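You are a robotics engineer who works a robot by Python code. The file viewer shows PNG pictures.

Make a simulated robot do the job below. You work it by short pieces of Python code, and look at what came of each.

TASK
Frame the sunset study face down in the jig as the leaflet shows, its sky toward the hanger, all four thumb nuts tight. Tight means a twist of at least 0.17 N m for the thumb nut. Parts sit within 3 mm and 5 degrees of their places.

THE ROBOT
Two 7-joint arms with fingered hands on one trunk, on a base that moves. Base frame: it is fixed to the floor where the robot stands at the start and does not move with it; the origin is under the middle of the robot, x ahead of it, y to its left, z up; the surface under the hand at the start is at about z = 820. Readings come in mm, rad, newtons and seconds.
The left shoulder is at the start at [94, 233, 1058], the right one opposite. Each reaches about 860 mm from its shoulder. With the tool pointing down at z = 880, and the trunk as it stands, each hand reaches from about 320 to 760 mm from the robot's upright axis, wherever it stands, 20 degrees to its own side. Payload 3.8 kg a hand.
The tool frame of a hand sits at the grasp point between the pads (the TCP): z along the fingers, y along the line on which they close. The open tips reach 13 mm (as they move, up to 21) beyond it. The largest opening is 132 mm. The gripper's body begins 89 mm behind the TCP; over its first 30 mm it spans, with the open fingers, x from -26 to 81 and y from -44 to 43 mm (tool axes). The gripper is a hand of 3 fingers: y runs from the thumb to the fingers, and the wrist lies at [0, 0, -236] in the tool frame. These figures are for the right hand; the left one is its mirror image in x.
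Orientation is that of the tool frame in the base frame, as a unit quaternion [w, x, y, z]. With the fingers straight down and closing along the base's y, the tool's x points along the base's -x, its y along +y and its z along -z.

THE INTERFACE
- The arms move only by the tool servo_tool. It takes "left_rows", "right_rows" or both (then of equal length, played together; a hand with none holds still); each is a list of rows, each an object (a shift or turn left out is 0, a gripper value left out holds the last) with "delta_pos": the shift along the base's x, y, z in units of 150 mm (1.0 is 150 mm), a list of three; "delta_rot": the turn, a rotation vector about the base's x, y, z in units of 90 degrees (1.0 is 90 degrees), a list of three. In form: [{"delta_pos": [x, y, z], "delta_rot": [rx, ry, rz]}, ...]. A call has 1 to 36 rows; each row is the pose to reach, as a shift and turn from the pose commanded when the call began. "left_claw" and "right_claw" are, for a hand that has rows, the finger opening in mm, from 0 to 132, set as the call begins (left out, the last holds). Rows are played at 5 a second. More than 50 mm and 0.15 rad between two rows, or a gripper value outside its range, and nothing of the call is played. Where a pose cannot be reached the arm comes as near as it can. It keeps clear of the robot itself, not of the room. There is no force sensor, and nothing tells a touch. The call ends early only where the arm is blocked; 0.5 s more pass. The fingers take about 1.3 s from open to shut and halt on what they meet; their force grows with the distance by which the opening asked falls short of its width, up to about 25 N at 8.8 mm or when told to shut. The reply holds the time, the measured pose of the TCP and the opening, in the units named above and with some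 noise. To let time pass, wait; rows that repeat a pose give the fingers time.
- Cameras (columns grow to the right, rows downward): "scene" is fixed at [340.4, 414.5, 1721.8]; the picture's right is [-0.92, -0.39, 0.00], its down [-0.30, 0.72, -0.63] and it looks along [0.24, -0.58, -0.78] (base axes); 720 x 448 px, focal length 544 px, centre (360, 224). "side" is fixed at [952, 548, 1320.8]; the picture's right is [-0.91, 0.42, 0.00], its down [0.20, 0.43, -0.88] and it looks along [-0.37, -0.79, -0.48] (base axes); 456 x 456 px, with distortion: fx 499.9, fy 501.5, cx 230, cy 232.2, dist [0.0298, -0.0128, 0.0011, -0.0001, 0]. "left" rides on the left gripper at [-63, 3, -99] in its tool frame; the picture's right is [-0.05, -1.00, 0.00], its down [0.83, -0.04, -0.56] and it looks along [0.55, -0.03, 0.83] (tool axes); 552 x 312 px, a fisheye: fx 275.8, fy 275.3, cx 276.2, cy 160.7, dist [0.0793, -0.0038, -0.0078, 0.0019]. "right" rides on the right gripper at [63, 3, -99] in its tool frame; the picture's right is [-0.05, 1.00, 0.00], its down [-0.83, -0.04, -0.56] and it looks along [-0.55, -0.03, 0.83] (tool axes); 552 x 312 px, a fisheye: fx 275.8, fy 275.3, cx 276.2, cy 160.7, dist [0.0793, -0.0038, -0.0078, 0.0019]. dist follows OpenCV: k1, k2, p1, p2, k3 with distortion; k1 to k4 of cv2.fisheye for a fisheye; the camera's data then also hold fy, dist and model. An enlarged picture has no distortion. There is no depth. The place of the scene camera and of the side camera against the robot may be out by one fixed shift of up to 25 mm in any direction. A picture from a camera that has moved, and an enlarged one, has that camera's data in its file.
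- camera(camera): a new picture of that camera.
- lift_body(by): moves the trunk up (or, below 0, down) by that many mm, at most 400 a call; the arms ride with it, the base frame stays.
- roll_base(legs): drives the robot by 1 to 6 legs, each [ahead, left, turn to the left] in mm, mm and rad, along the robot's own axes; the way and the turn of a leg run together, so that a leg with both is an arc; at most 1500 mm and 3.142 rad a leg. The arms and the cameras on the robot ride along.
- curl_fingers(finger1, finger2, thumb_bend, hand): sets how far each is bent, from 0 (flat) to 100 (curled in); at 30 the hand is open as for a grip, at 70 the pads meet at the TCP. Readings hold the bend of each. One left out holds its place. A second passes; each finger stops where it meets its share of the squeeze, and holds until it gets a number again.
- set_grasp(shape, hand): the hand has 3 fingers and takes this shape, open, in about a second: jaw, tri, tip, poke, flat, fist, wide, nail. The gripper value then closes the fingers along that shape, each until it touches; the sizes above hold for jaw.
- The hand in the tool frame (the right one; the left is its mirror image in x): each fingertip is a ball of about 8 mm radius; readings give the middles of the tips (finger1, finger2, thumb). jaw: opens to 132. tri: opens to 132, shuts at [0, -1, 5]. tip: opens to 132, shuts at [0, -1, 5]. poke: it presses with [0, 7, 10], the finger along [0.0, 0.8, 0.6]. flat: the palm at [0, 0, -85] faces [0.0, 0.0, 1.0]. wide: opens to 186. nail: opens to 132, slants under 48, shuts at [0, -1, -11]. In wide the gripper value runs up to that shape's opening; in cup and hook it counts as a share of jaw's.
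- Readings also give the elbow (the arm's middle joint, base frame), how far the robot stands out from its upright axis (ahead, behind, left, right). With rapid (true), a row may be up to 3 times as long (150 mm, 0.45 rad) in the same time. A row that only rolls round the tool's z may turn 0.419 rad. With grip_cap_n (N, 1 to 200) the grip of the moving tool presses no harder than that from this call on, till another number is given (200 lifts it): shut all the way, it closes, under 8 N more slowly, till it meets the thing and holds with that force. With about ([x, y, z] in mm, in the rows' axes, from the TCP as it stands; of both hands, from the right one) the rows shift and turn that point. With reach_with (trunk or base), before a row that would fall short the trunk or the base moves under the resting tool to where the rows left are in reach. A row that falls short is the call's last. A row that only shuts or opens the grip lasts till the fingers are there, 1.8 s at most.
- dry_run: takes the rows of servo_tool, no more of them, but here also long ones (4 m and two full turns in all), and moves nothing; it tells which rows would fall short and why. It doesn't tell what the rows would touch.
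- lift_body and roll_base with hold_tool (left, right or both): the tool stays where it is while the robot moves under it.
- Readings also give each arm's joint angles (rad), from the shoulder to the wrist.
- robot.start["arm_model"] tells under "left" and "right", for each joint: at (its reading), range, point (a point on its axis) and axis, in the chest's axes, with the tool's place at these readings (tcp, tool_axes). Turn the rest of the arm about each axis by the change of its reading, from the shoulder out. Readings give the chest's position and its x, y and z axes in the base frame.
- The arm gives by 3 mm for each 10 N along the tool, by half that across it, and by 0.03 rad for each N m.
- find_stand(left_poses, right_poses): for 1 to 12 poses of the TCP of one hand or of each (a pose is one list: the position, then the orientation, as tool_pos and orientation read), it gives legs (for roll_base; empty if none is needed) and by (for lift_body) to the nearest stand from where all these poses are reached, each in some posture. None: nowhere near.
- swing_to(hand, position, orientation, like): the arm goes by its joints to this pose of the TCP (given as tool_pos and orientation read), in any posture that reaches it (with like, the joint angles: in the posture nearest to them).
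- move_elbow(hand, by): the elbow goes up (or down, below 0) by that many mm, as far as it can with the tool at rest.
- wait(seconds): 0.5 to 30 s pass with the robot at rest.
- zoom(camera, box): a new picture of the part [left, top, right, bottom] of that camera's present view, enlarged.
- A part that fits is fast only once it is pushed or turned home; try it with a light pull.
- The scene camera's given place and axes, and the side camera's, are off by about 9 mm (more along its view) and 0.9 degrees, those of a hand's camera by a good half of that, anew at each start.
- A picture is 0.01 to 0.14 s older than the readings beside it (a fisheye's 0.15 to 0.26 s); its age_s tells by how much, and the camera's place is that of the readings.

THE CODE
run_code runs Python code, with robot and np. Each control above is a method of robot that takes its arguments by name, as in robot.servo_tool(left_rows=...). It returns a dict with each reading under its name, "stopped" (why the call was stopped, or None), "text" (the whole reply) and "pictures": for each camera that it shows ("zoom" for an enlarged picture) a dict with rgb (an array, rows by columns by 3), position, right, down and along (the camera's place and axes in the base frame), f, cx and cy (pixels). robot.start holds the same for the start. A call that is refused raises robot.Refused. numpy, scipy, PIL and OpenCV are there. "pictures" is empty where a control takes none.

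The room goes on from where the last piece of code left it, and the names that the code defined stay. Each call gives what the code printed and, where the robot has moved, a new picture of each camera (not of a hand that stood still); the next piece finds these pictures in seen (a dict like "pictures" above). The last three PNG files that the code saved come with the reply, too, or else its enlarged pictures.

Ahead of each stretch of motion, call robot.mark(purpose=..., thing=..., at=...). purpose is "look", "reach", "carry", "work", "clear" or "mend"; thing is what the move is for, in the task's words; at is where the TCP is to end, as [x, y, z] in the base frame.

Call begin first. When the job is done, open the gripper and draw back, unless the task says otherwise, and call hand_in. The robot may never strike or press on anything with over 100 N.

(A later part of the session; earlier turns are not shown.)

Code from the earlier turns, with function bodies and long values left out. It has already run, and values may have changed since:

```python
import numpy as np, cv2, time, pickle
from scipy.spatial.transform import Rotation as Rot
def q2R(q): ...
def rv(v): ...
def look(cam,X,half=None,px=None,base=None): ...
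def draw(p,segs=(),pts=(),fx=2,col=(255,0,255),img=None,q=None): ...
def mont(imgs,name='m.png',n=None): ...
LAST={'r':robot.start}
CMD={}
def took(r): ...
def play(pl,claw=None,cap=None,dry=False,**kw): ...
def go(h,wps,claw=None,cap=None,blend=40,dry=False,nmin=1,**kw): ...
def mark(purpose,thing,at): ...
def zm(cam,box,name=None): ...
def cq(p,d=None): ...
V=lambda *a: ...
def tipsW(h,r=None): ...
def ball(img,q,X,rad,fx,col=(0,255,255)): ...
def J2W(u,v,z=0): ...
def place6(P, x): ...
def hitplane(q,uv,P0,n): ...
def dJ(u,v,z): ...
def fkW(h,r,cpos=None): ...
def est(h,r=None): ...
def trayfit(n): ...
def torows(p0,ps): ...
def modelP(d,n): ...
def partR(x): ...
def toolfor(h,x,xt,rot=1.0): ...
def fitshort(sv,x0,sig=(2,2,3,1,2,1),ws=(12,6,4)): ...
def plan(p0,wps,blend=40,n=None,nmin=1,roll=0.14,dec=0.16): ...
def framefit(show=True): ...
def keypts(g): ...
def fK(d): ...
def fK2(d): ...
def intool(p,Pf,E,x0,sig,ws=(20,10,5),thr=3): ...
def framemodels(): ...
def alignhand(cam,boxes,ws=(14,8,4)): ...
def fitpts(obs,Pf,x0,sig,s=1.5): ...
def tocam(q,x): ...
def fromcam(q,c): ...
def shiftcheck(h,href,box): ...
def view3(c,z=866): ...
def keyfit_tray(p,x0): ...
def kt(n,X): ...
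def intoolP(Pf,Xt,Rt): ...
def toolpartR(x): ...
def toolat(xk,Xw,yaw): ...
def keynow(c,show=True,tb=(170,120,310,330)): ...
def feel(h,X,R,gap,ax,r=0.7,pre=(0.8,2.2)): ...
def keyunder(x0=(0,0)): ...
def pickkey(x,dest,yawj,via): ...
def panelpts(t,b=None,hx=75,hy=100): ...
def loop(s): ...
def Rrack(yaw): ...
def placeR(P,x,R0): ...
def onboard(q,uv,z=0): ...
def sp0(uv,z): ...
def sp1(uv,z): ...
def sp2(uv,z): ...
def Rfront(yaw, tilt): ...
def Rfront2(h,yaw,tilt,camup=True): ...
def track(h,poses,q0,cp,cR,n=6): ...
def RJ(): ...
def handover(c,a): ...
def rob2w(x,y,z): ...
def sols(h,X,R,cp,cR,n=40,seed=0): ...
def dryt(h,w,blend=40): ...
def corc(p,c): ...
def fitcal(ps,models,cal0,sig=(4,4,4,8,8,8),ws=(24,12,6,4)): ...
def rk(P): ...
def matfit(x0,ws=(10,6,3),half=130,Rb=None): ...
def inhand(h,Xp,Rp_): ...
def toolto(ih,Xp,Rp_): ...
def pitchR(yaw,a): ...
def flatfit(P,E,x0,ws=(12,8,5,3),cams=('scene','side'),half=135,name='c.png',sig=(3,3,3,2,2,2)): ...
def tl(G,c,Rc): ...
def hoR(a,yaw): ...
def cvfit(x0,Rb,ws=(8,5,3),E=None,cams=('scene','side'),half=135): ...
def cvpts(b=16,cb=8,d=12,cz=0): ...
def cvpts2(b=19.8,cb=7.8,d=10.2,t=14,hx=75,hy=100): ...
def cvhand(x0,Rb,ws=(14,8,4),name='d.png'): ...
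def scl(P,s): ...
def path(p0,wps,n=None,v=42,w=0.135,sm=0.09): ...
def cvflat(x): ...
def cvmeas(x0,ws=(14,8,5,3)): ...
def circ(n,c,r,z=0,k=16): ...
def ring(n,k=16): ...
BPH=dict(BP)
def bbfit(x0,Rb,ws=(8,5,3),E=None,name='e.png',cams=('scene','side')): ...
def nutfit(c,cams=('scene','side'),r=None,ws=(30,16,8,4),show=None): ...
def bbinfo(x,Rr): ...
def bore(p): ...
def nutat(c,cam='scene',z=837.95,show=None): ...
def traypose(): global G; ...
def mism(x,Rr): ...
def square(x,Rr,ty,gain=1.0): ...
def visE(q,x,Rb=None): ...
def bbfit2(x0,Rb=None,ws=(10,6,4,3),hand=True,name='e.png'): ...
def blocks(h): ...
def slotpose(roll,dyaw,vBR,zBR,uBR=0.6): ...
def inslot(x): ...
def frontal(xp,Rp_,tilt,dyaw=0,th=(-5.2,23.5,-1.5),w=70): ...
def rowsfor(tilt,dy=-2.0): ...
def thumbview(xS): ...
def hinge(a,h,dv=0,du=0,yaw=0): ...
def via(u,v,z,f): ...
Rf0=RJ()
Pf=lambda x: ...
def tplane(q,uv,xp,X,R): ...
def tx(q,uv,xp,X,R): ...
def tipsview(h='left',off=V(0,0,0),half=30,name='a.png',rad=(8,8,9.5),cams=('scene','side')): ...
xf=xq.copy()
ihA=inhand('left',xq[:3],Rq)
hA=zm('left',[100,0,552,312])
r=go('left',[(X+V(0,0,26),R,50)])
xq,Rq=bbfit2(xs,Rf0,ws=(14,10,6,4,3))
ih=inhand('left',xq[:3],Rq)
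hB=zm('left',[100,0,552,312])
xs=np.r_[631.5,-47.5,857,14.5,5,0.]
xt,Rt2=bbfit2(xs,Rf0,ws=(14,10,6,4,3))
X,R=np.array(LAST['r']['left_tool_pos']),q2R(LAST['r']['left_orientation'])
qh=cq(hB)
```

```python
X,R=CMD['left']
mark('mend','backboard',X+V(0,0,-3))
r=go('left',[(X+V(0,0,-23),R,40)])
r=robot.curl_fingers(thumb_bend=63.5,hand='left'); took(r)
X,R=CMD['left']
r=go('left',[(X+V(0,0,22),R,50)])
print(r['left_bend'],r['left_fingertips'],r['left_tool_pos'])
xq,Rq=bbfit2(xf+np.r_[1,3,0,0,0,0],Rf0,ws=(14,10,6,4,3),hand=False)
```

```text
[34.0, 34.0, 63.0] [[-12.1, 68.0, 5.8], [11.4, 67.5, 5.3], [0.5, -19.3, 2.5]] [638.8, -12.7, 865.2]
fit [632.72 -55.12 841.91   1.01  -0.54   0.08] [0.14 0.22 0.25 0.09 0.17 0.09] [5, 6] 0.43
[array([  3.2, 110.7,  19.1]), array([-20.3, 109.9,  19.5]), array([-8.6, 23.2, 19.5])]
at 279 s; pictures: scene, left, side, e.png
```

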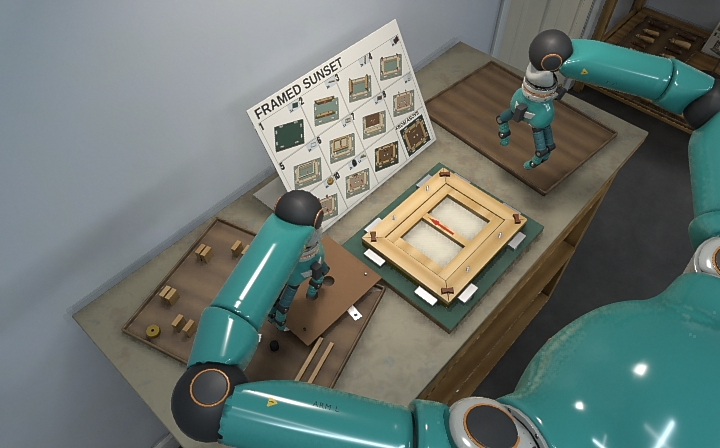

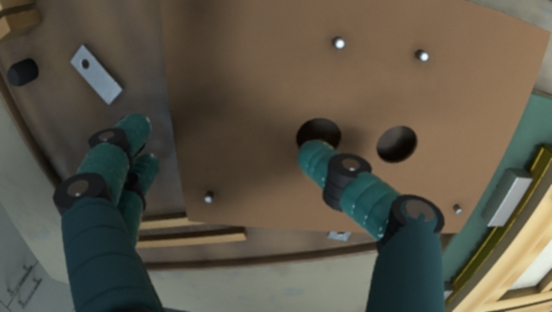

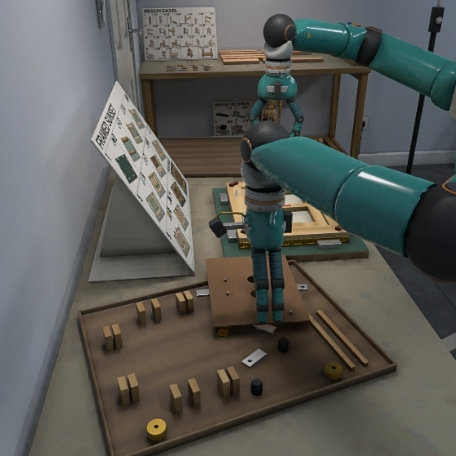

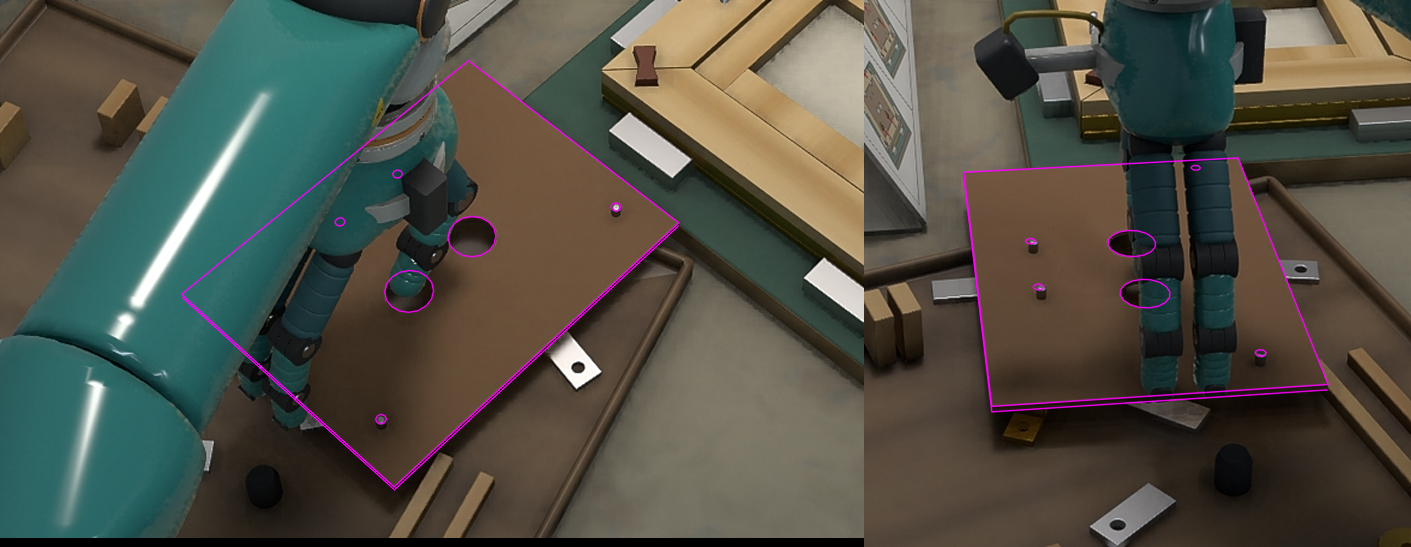

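```python
xf=xq.copy(); Rf=Rq.copy()
def webpose(Tf,Tt,Xb,Rb,d,tilt=8):
    "tool pose with the two ball centres d below the board's top face, in the two holes"
    ey=(Tf-Tt)/np.linalg.norm(Tf-Tt); ez=V(0,0,-1); ez=ez-ey*(ey@ez); ez/=np.linalg.norm(ez); A=np.c_[np.cross(ey,ez),ey,ez]
    R=Rb@rv([0,np.radians(tilt),0])@A.T; return Xb+Rb@V(-4.8,0,-d)-R@(0.5*(Tf+Tt)),R
Xg,Rg=webpose(V(-12,41.2,4.5),V(0,2.8,3.8),xf[:3],Rf,-20)
print(Xg,np.round(Rg,2),Rf.T@(Xg+Rg@V(12,102,-13)-xf[:3]),Rf.T@(Xg+Rg@V(0,-102,-13)-xf[:3]),Rf.T@(Xg+Rg@V(0,-75,4)-xf[:3]))
print(dryt('left',[(Xg,Rg)]))
rows=path(CMD['left'],[(Xg,Rg)],n=7)
r=play({'left':rows},{'left':186})
print(r['left_bend'],r['left_fingertips'],r['left_tool_pos'])
r=robot.curl_fingers(finger1=50.5,thumb_bend=76,hand='left'); took(r)
print(r['left_bend'],r['left_fingertips'],r['left_tool_pos'])
hl=zm('left',[40,60,480,312]); mont([draw(hl,[],fx=1.8)],'b.png',n=1)
```

```text
[621.46 -75.81 865.07] [[-0.99  0.04 -0.11]
 [ 0.03  1.    0.08]
 [ 0.11  0.07 -0.99]] [-42.88  70.68  43.92] [  28.25 -120.43   30.56] [ 17.97 -94.36  15.29]
every row is in reach
[4.0, 3.0, 0.0] [[-12.5, 100.7, -11.9], [11.8, 101.4, -12.1], [-0.2, -102.9, -16.0]] [619.6, -76.2, 862.7]
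[27.0, 3.0, 20.0] [[-11.7, 76.9, 2.9], [11.8, 101.4, -12.1], [-0.1, -73.1, 5.0]] [619.4, -76.3, 862.5]
at 282 s; pictures: scene, left, side, b.png
```

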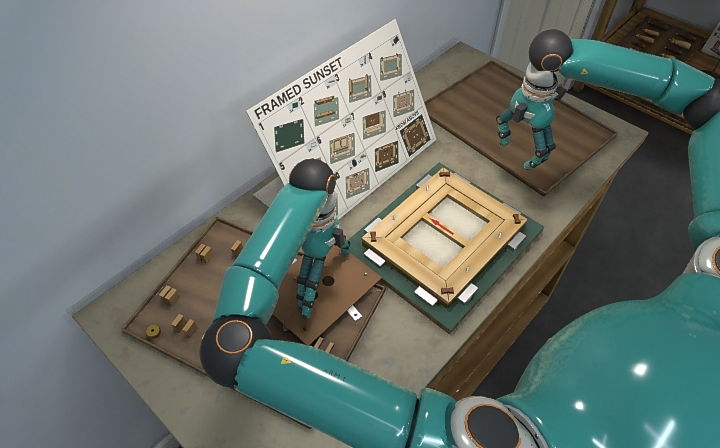

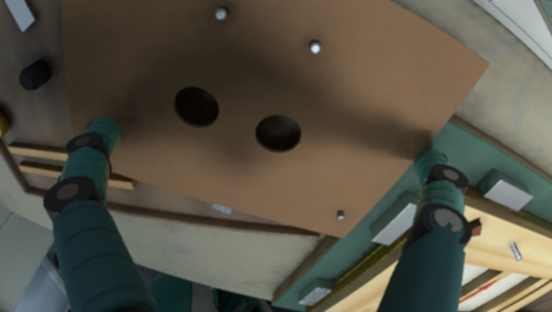

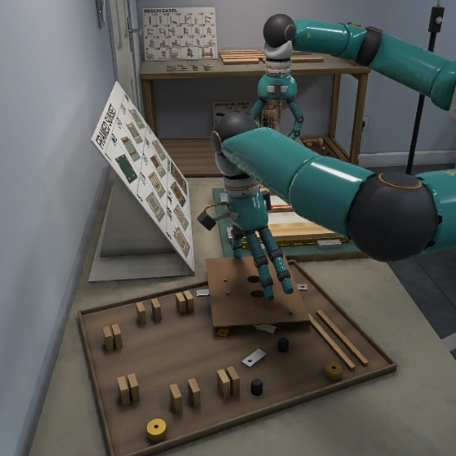

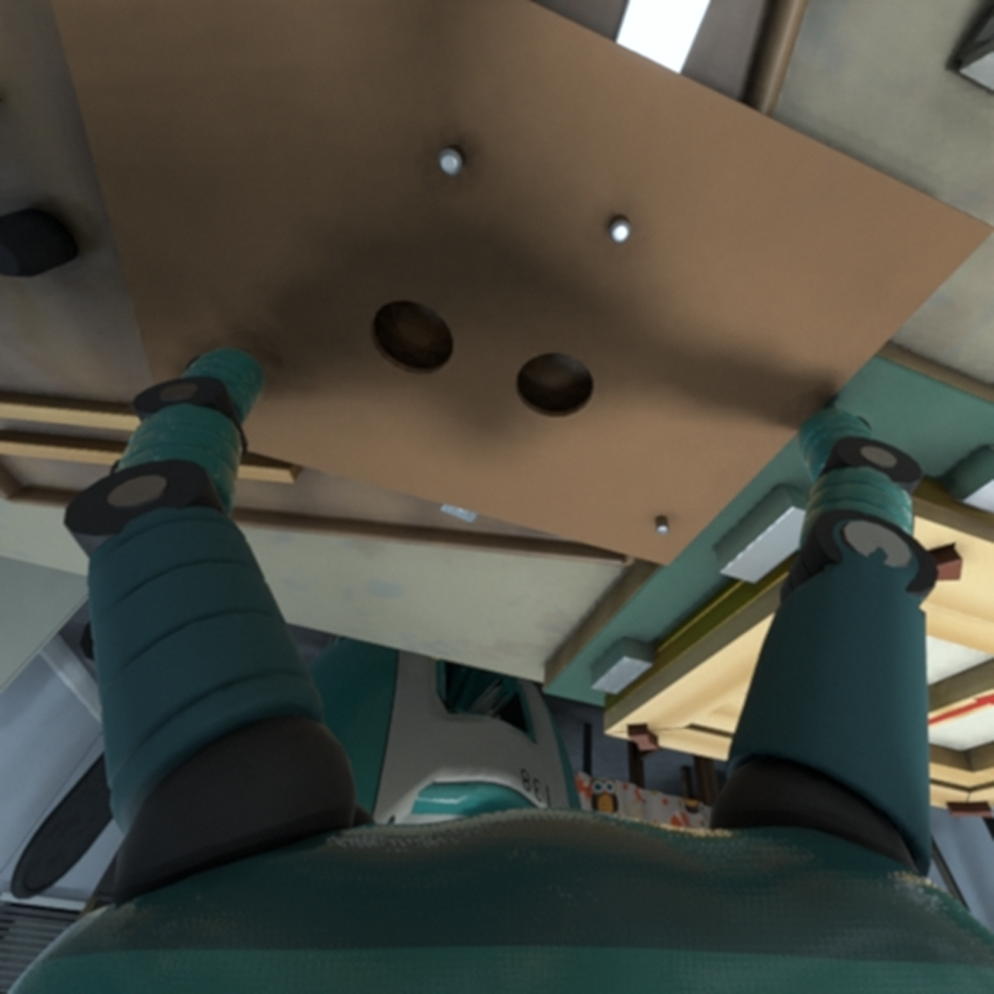

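```python
r=robot.wait(seconds=2.0); took(r)
print(r['left_bend'],r['left_fingertips'],r['left_tool_pos'])
hl=zm('left',[120,60,400,280]); mont([draw(hl,[],fx=1.8)],'b.png',n=1)
print([np.round(Rf.T@(t-xf[:3]),1) for t in tipsW('left')])
```

```text
[47.0, 3.0, 76.0] [[-12.5, 46.1, 5.6], [11.8, 101.4, -12.1], [-0.2, -18.6, 11.8]] [618.4, -76.1, 865.6]
[array([-8.4, 23.7, 19.4]), array([-45. ,  69.2,  42.8]), array([ -2.3, -41.7,  11.5])]
at 284 s; pictures: scene, left, side, b.png
```

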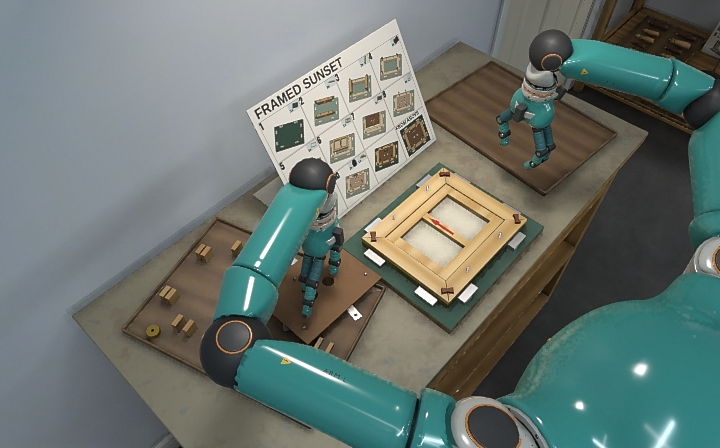

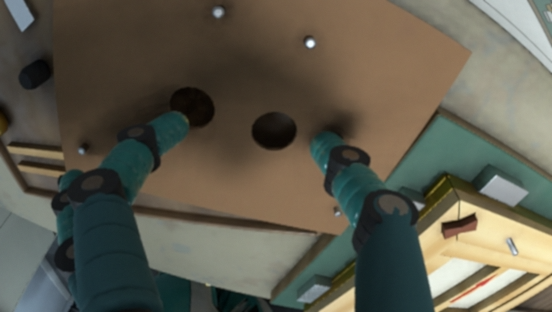

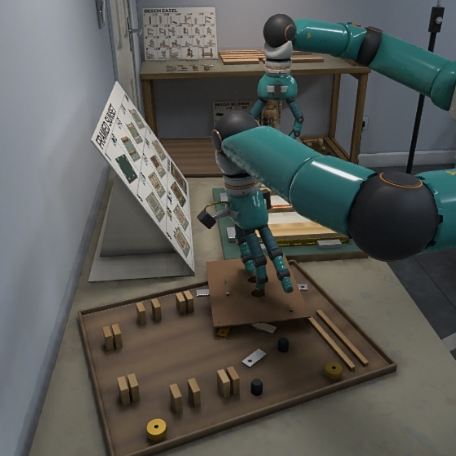

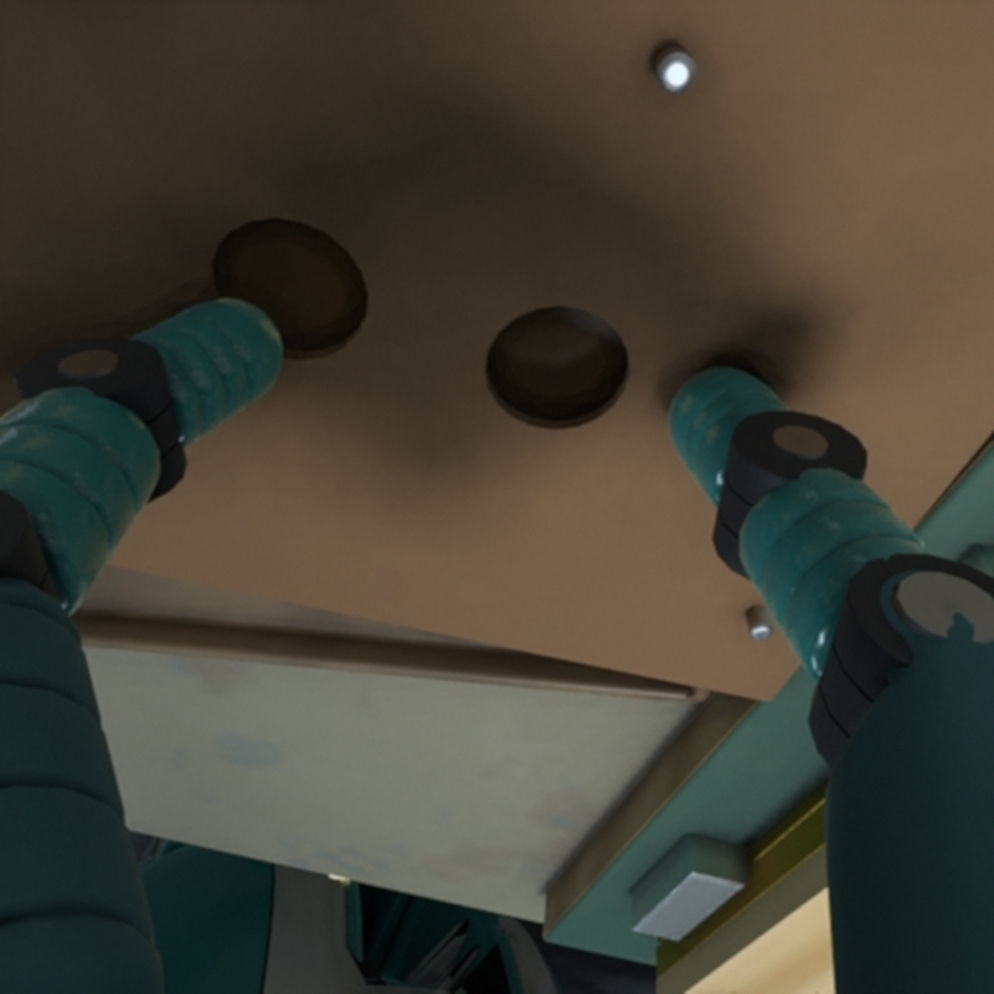

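```python
xq,Rq=bbfit2(xf,Rf0,ws=(14,10,6,4,3),hand=False)
print(xf)
tipsview(half=34,rad=(8,8,8.7))
print(LAST['r']['text'][:500])
```

```text
fit [632.73 -54.58 842.42   2.78   2.14   0.24] [0.15 0.25 0.28 0.09 0.17 0.09] [5, 6] 0.35
[array([-9.1, 23.7, 17.8]), array([-46.6,  70. ,  38.1]), array([ -2.7, -41.9,  12.2])]
[632.72 -55.12 841.91   1.01  -0.54   0.08]
t: 284.0
left_tool_pos: [618.4, -76.1, 865.6]
left_orientation: [-0.055, 0.022, 0.998, 0.034]
left_grip_width: 51.6
left_shape: fingers
left_bend: [47.0, 3.0, 76.0]
left_fingertips: [[-12.5, 46.1, 5.6], [11.8, 101.4, -12.1], [-0.2, -18.6, 11.8]]
left_joint angles: [1.916, 1.175, -1.237, 1.66, -1.368, 1.67, -0.066]
left_elbow: [604.3, 201.8, 1086.7]
right_tool_pos: [361.2, -457.0, 950.3]
right_orientation: [0.0, -0.501, 0.865, 0.002]
right_grip_width: 59.2
right_shape: jaw
right_bend: [52.0, 52.0
at 284 s; pictures: e.png, a.png
```

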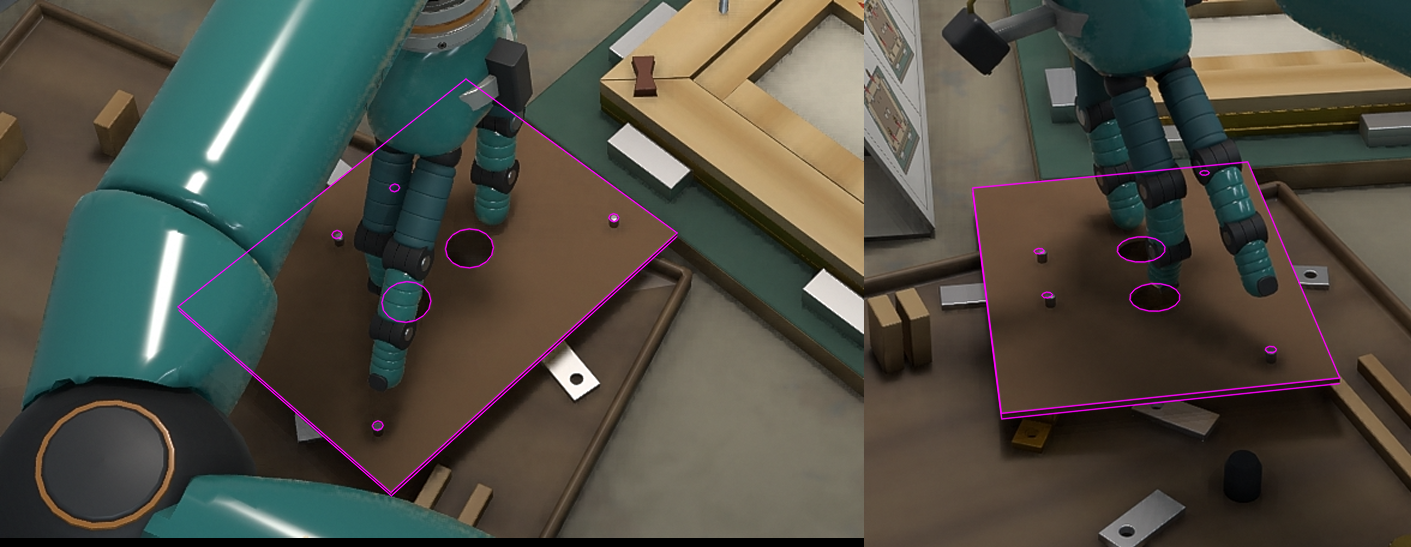

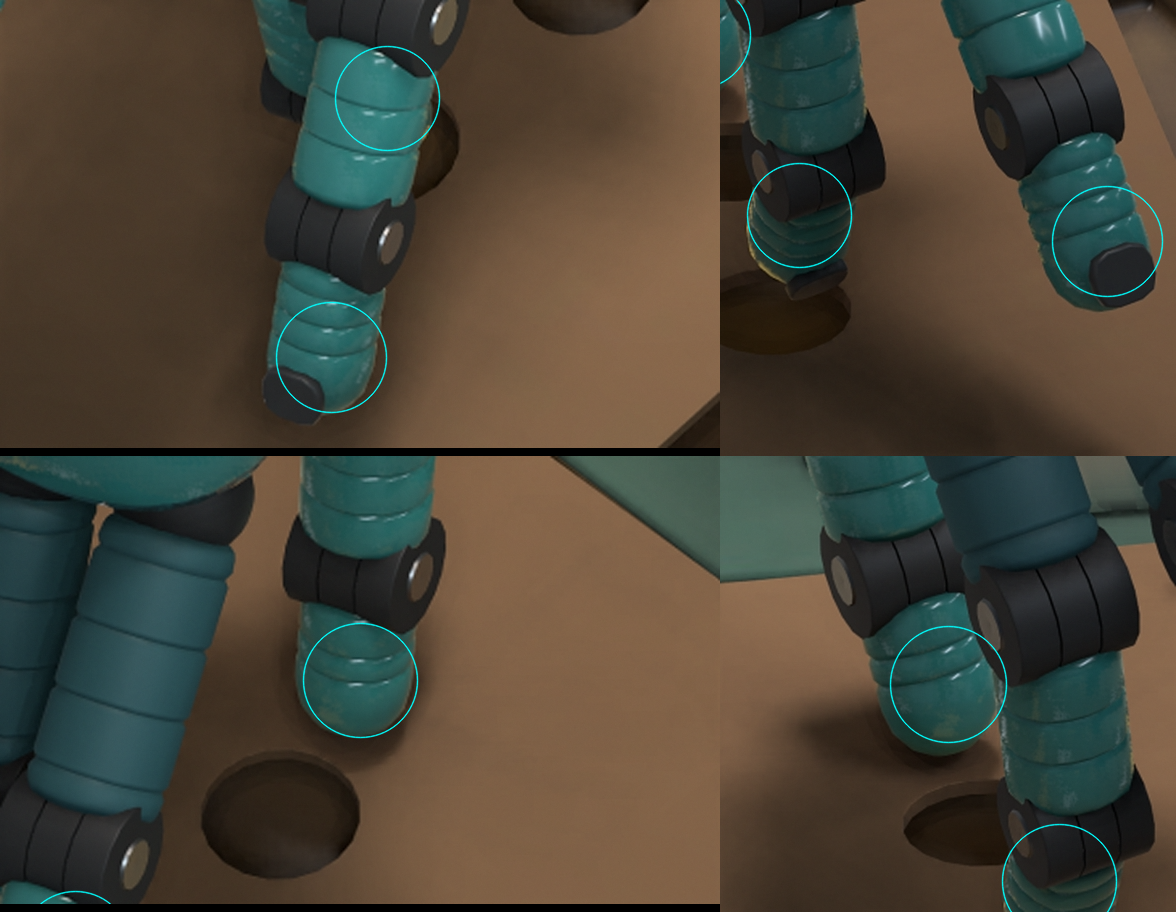

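```python
X,R=CMD['left']
r=go('left',[(X+V(0,0,9),R,30)])
print(r['left_bend'],r['left_fingertips'],r['left_tool_pos'])
r=robot.curl_fingers(finger1=50.5,thumb_bend=76,hand='left'); took(r)
print(r['left_bend'],r['left_fingertips'],r['left_tool_pos'])
xq,Rq=bbfit2(xf,Rf0,ws=(14,10,6,4,3),hand=False)
hl=zm('left',[120,60,400,280]); mont([draw(hl,[],fx=1.8)],'b.png',n=1)
```

```text
[50.0, 3.0, 73.0] [[-11.9, 41.8, 5.7], [11.8, 101.4, -12.1], [0.0, -5.2, 4.2]] [621.8, -76.1, 873.7]
[50.0, 3.0, 75.0] [[-11.9, 41.8, 5.7], [11.8, 101.4, -12.1], [0.5, 1.6, -2.3]] [621.7, -76.1, 873.6]
fit [632.6  -54.48 841.93   1.    -0.51   0.26] [0.15 0.24 0.26 0.09 0.17 0.09] [5, 6] 0.5
[array([-4.3, 20.1, 27.3]), array([-41.4,  69.8,  51.4]), array([ -3.4, -22.1,  34.5])]
at 286 s; pictures: scene, left, side, e.png, b.png
```

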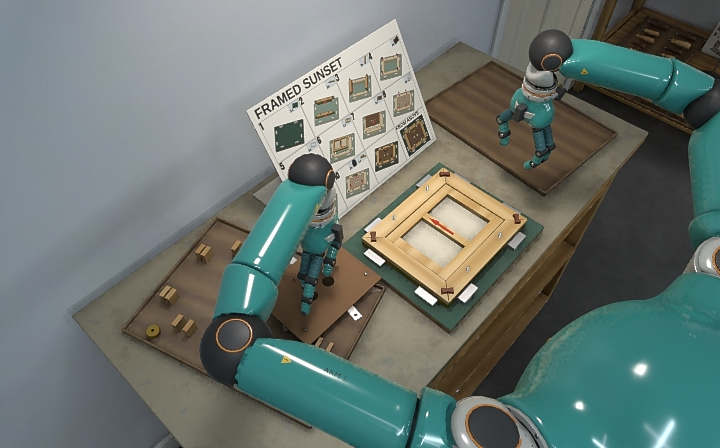

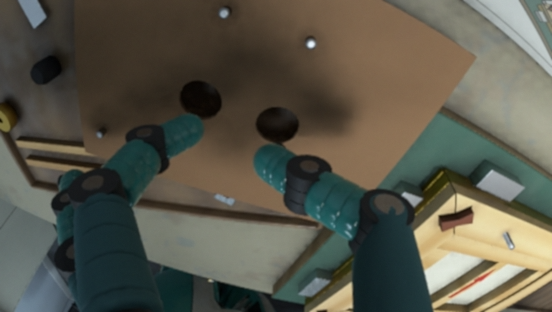

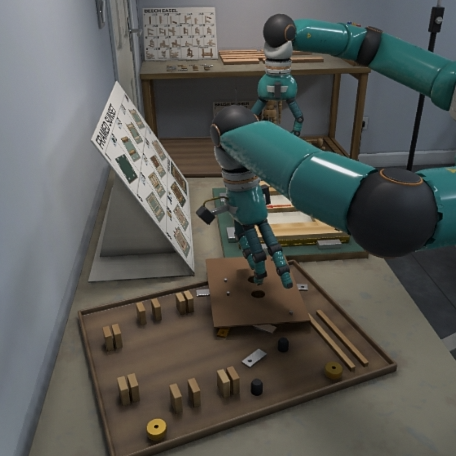

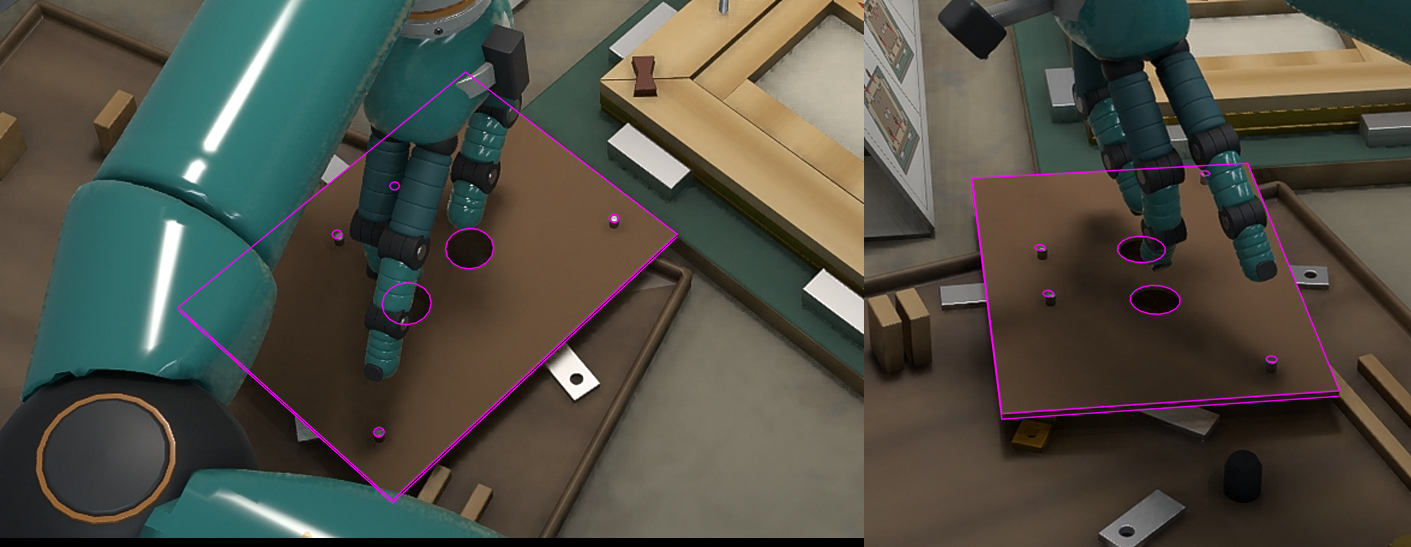

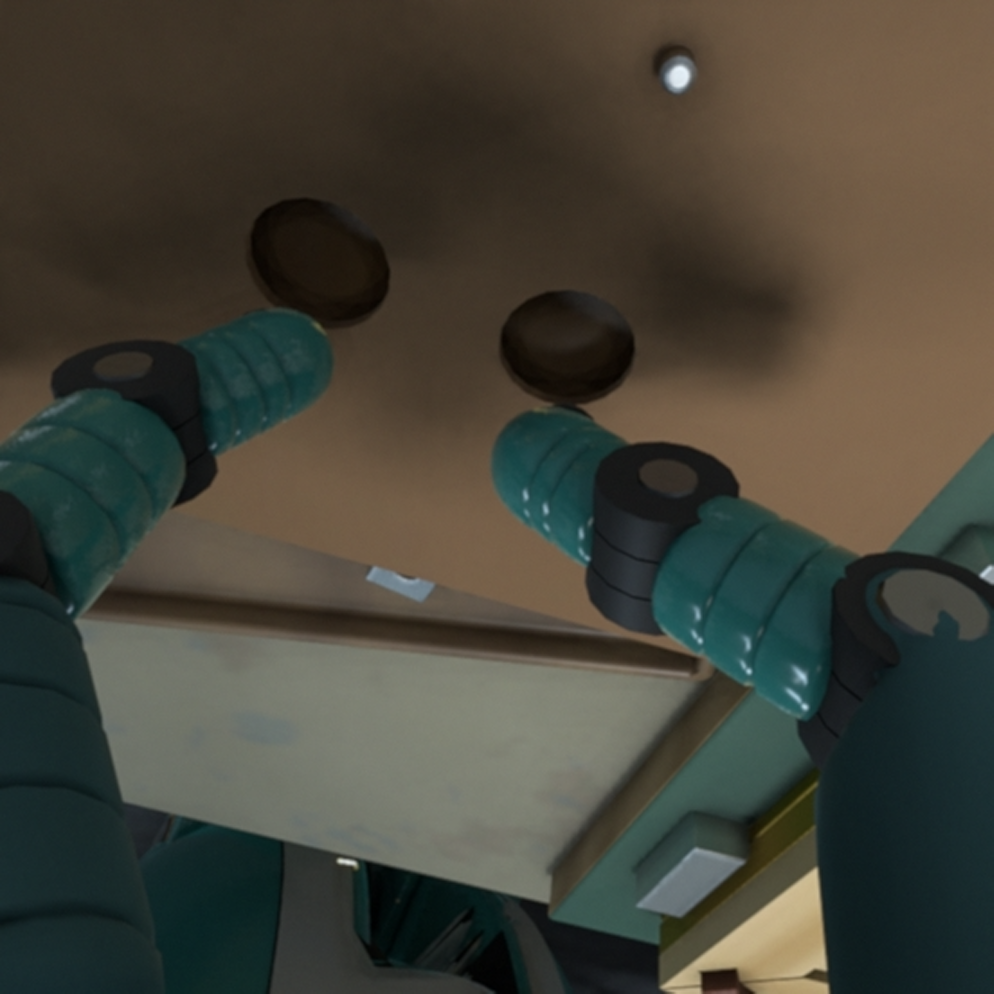

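```python
xf=xq.copy(); Rf=Rq.copy()
X,R=np.array(LAST['r']['left_tool_pos']),q2R(LAST['r']['left_orientation']); qh=cq(hl)
for nm,uv,xp in [('f dip',(123,366),-22),('f tip',(275,365),-12),('t ip',(667,478),-11.5),('t tip',(548,468),0)]:
    print(nm,tx(qh,np.array(uv)/1.8,xp,X,R))
r=robot.curl_fingers(finger1=54.3,thumb_bend=71.5,hand='left'); took(r)
print(r['left_bend'],r['left_fingertips'],r['left_tool_pos'])
```

```text
f dip [-22.    51.3  -21.13]
f tip [-12.    41.53  -0.81]
t ip [-11.5  -10.33 -22.62]
t tip [ 0.    3.47 -5.03]
[54.0, 3.0, 71.0] [[-12.0, 34.2, 4.8], [11.8, 101.4, -12.1], [0.4, -6.2, 3.7]] [621.7, -76.1, 873.6]
at 287 s; pictures: scene, side
```

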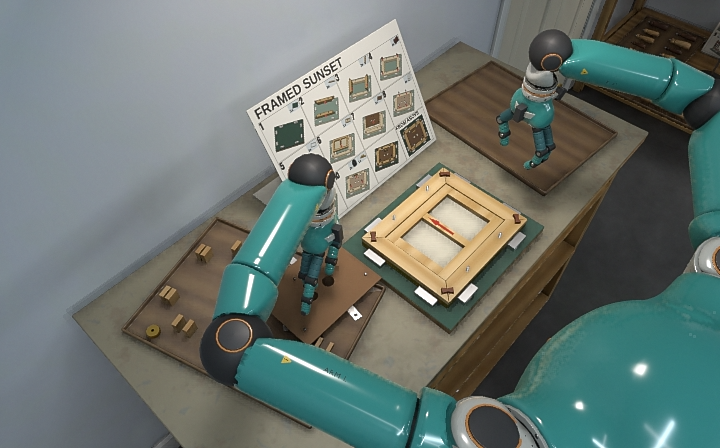

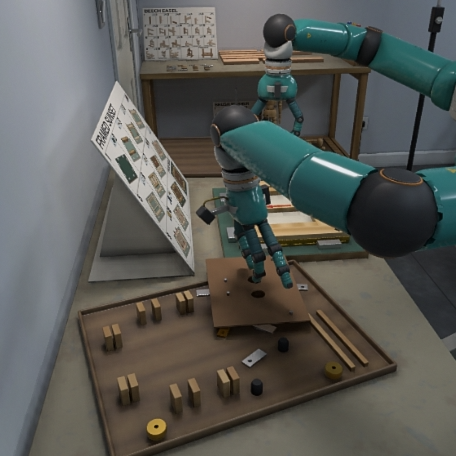

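```python
r=robot.curl_fingers(finger1=55.8,hand='left'); took(r)
print(r['left_bend'],r['left_fingertips'])
Tf=V(-12,r['left_fingertips'][0][1],4.8); Tt=V(0,-6.2,3.7); off=V(-0.7,1.2,0.6)
Xg,Rg=webpose(Tf+off,Tt+off,xf[:3]+Rf@V(0,-0.35,0),Rf,7)
r=go('left',[(Xg+V(0,0,18),Rg,40)])
print(r['left_tool_pos'],Xg); print([np.round(Rf.T@(t-xf[:3]),1) for t in tipsW('left')])
def webview(name='a.png',half=34):
    Tp=tipsW('left'); c_=0.5*(Tp[0]+Tp[2]); ims=[]
    for cam in ('scene','side'):
        p=look(cam,c_,half=half); q=cq(p); im=draw(p,[],fx=1.3)
        for t,rd in zip(Tp,(8,8,9)): ball(im,q,t,rd,1.3)
        ims.append(im)
    p=zm('left',[170,80,350,220]); im=draw(p,[],fx=0.6)
    for t,rd in zip(Tp,(8,8,9)): ball(im,cq(p),t,rd,0.6)
    mont(ims+[im],name,n=2)
webview()
```

```text
[55.0, 3.0, 71.0] [[-11.9, 33.5, 4.9], [11.8, 101.4, -12.1], [0.4, -6.2, 3.7]]
[620.4, -68.8, 855.6] [621.19 -68.05 839.26]
[array([-5.7, 18.3,  9.6]), array([-45.5,  75.9,  33.3]), array([ -5.7, -23.3,  10.1])]
at 289 s; pictures: scene, left, side, a.png
```

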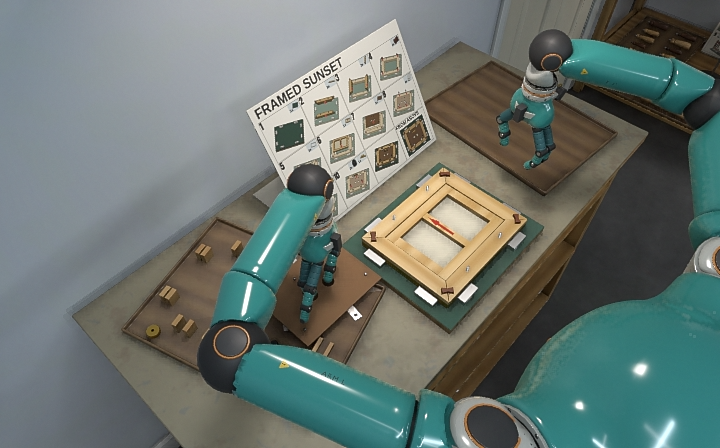

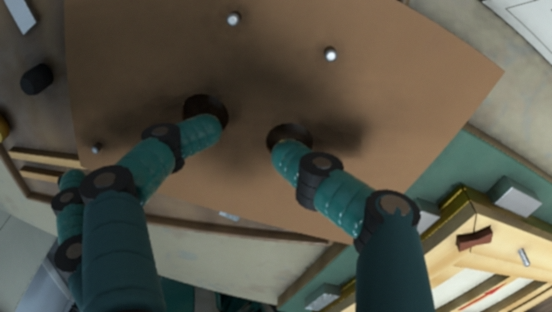

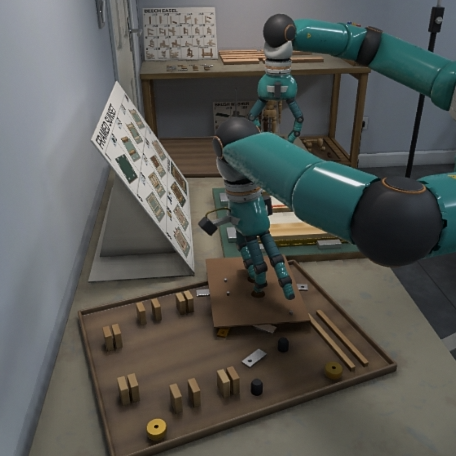

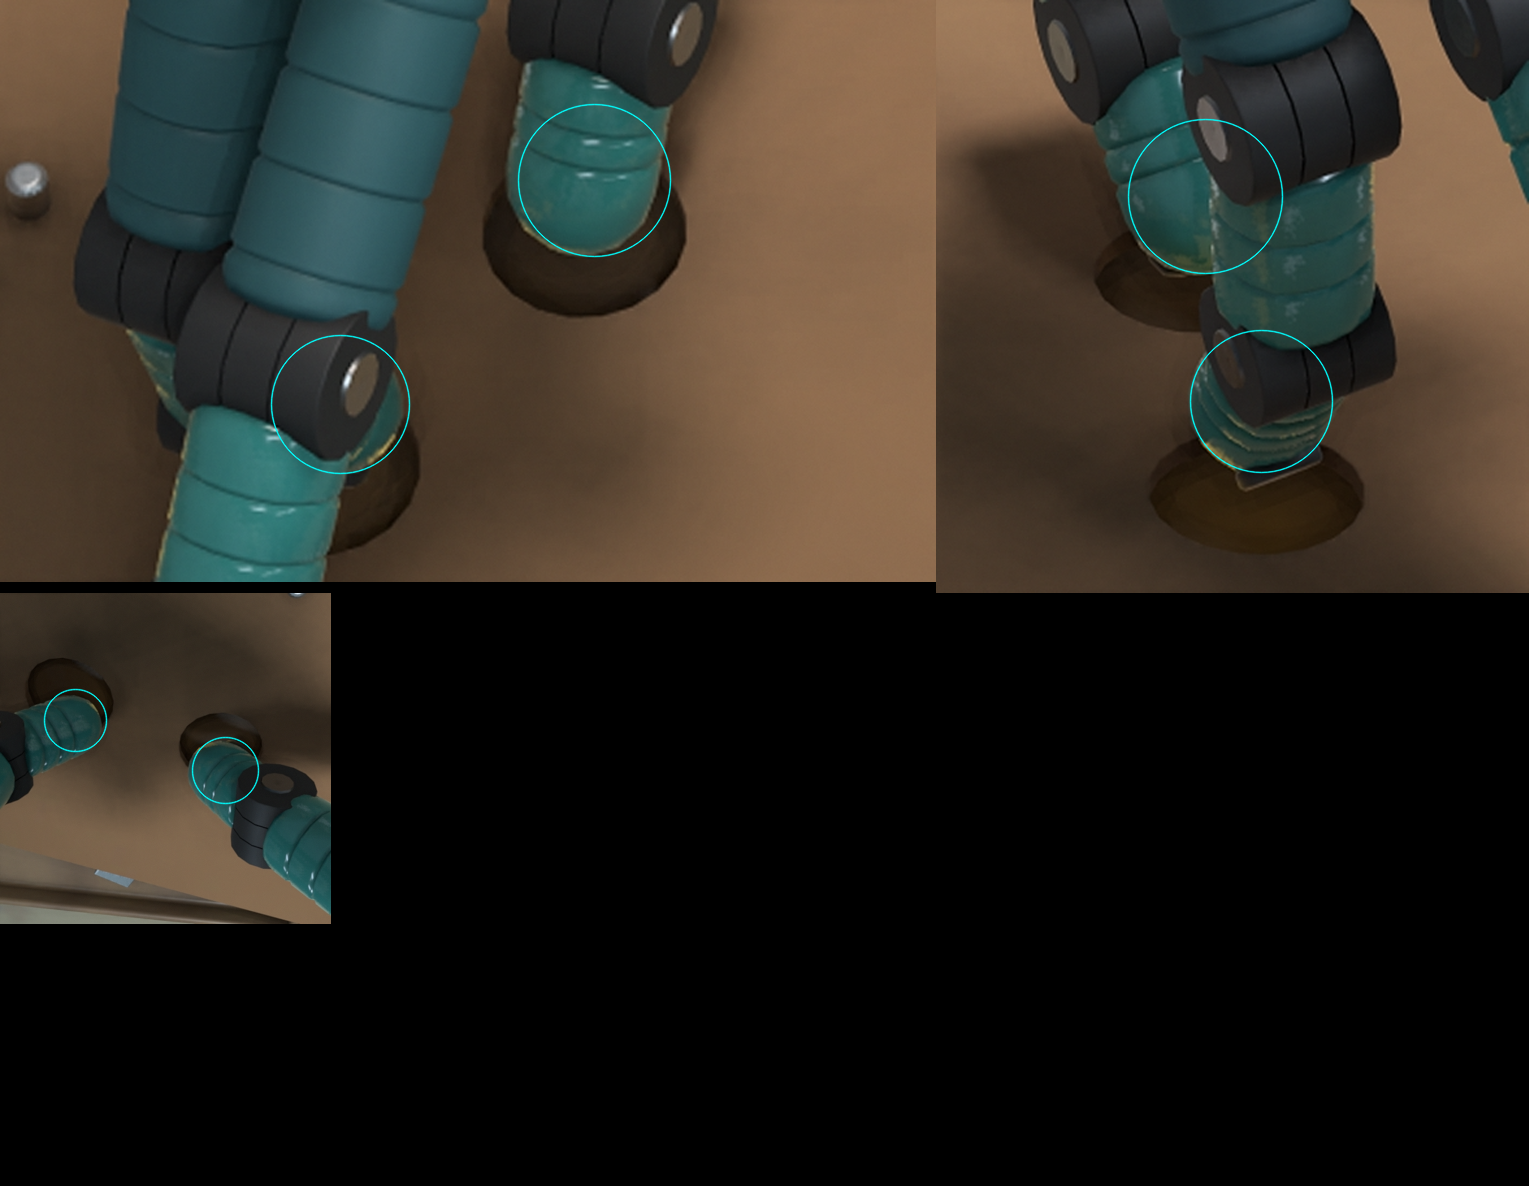

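```python
X,R=CMD['left']
d=Rf@V(-0.2,1.2,0)
r=play({'left':[(X+0.8*d+V(0,0,-2),R),(X+d+V(0,0,-6),R),(X+d+V(0,0,-11),R),(X+d+V(0,0,-15),R),(X+d+V(0,0,-16.5),R)]})
print(r['left_tool_pos'],r['left_fingertips'],r['stopped'])
xq,Rq=bbfit2(xf,Rf0,ws=(8,6,4,3),hand=False)
webview()
```

```text
[619.7, -66.0, 840.8] [[-11.5, 31.4, 5.0], [11.8, 101.4, -12.1], [0.3, -5.7, 2.8]] None
fit [632.34 -55.3  841.74   0.96  -0.65  -0.02] [0.15 0.25 0.27 0.09 0.17 0.09] [5, 6] 0.46
[array([-7.3, 19.2, -5. ]), array([-47.2,  78.6,  19.7]), array([ -7.3, -19.8,  -3.7])]
at 290 s; pictures: scene, left, side, e.png, a.png
```

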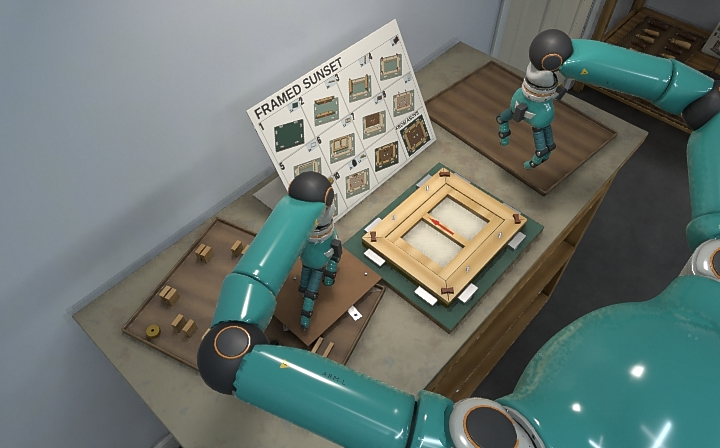

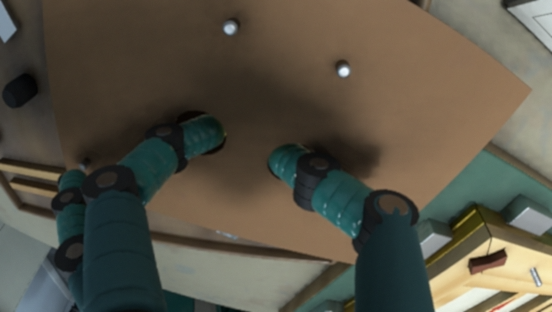

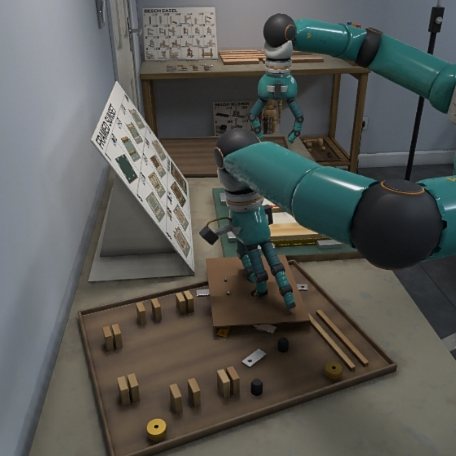

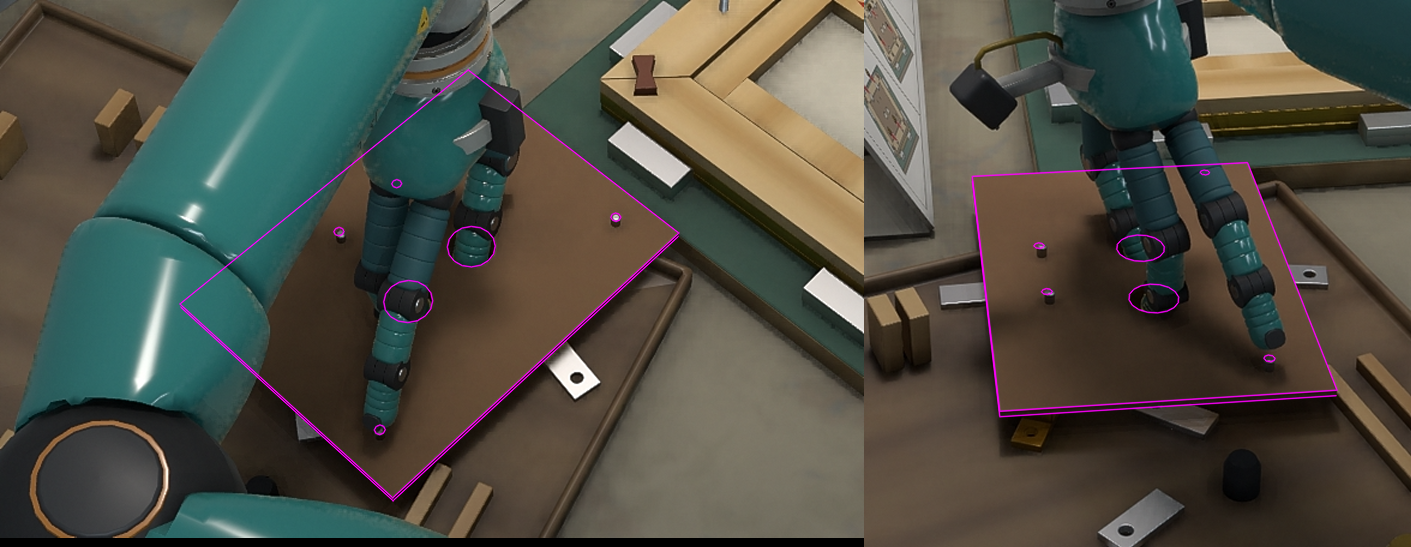

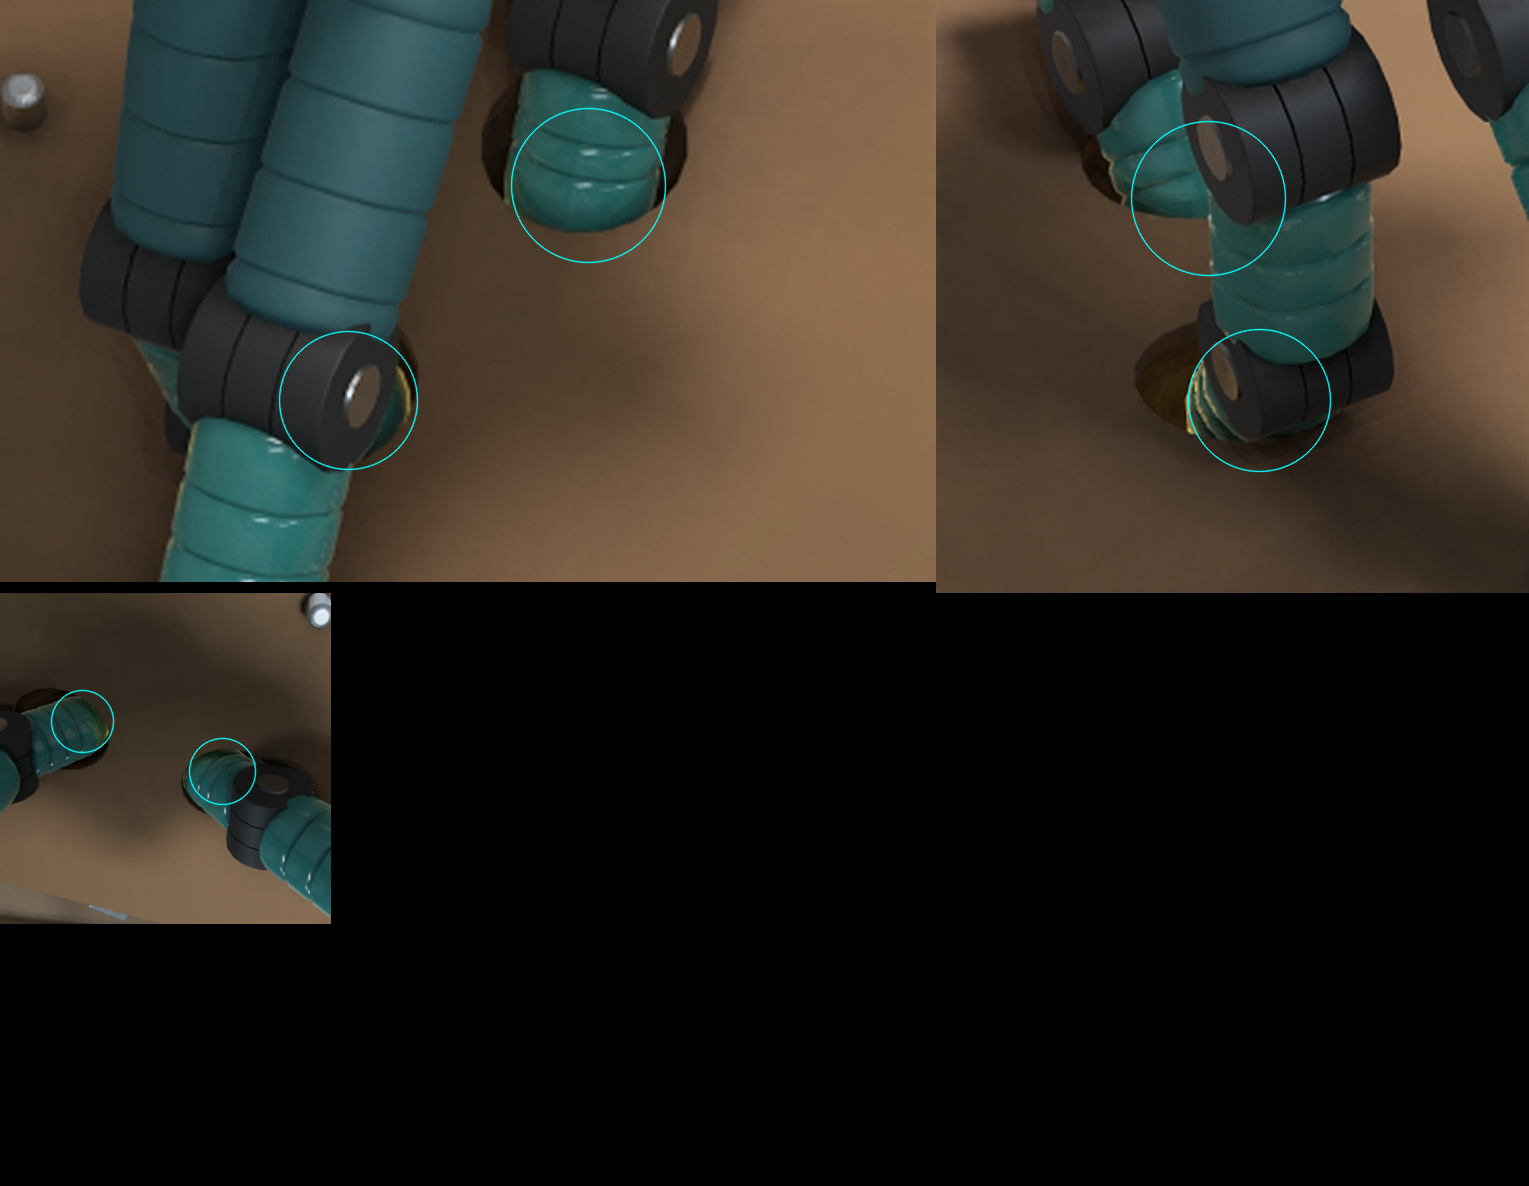

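```python
X,R=CMD['left']
r=play({'left':[(X+Rf@V(1.0,0,-2.5),R)]})
print(r['left_tool_pos'],r['left_fingertips'],r['stopped'])
r=robot.curl_fingers(finger1=62.5,thumb_bend=73.5,hand='left'); took(r)
print(r['left_bend'],r['left_fingertips'],r['left_tool_pos'])
a=look('scene',xf[:3],half=135); b=look('side',xf[:3],half=135)
xq,Rq=bbfit2(xf+np.r_[-1,-3,4,0,0,0],Rf0,ws=(20,14,10,6,4,3),hand=False)
```

```text
[621.5, -67.3, 840.3] [[-11.5, 31.4, 5.0], [11.8, 101.4, -12.1], [0.3, -5.7, 2.8]] None
[58.0, 4.0, 71.0] [[-11.5, 27.5, 7.0], [11.8, 101.4, -12.1], [-0.3, -7.2, 2.9]] [623.0, -66.4, 841.1]
fit [633.91 -55.05 841.97   1.91   0.75  -0.74] [0.14 0.24 0.27 0.09 0.16 0.09] [5, 6] 0.39
[array([-4.7, 15.3, -7.4]), array([-47. ,  78.2,  17.7]), array([ -4.1, -21.2,  -3.7])]
at 292 s; pictures: scene, side, e.png
```

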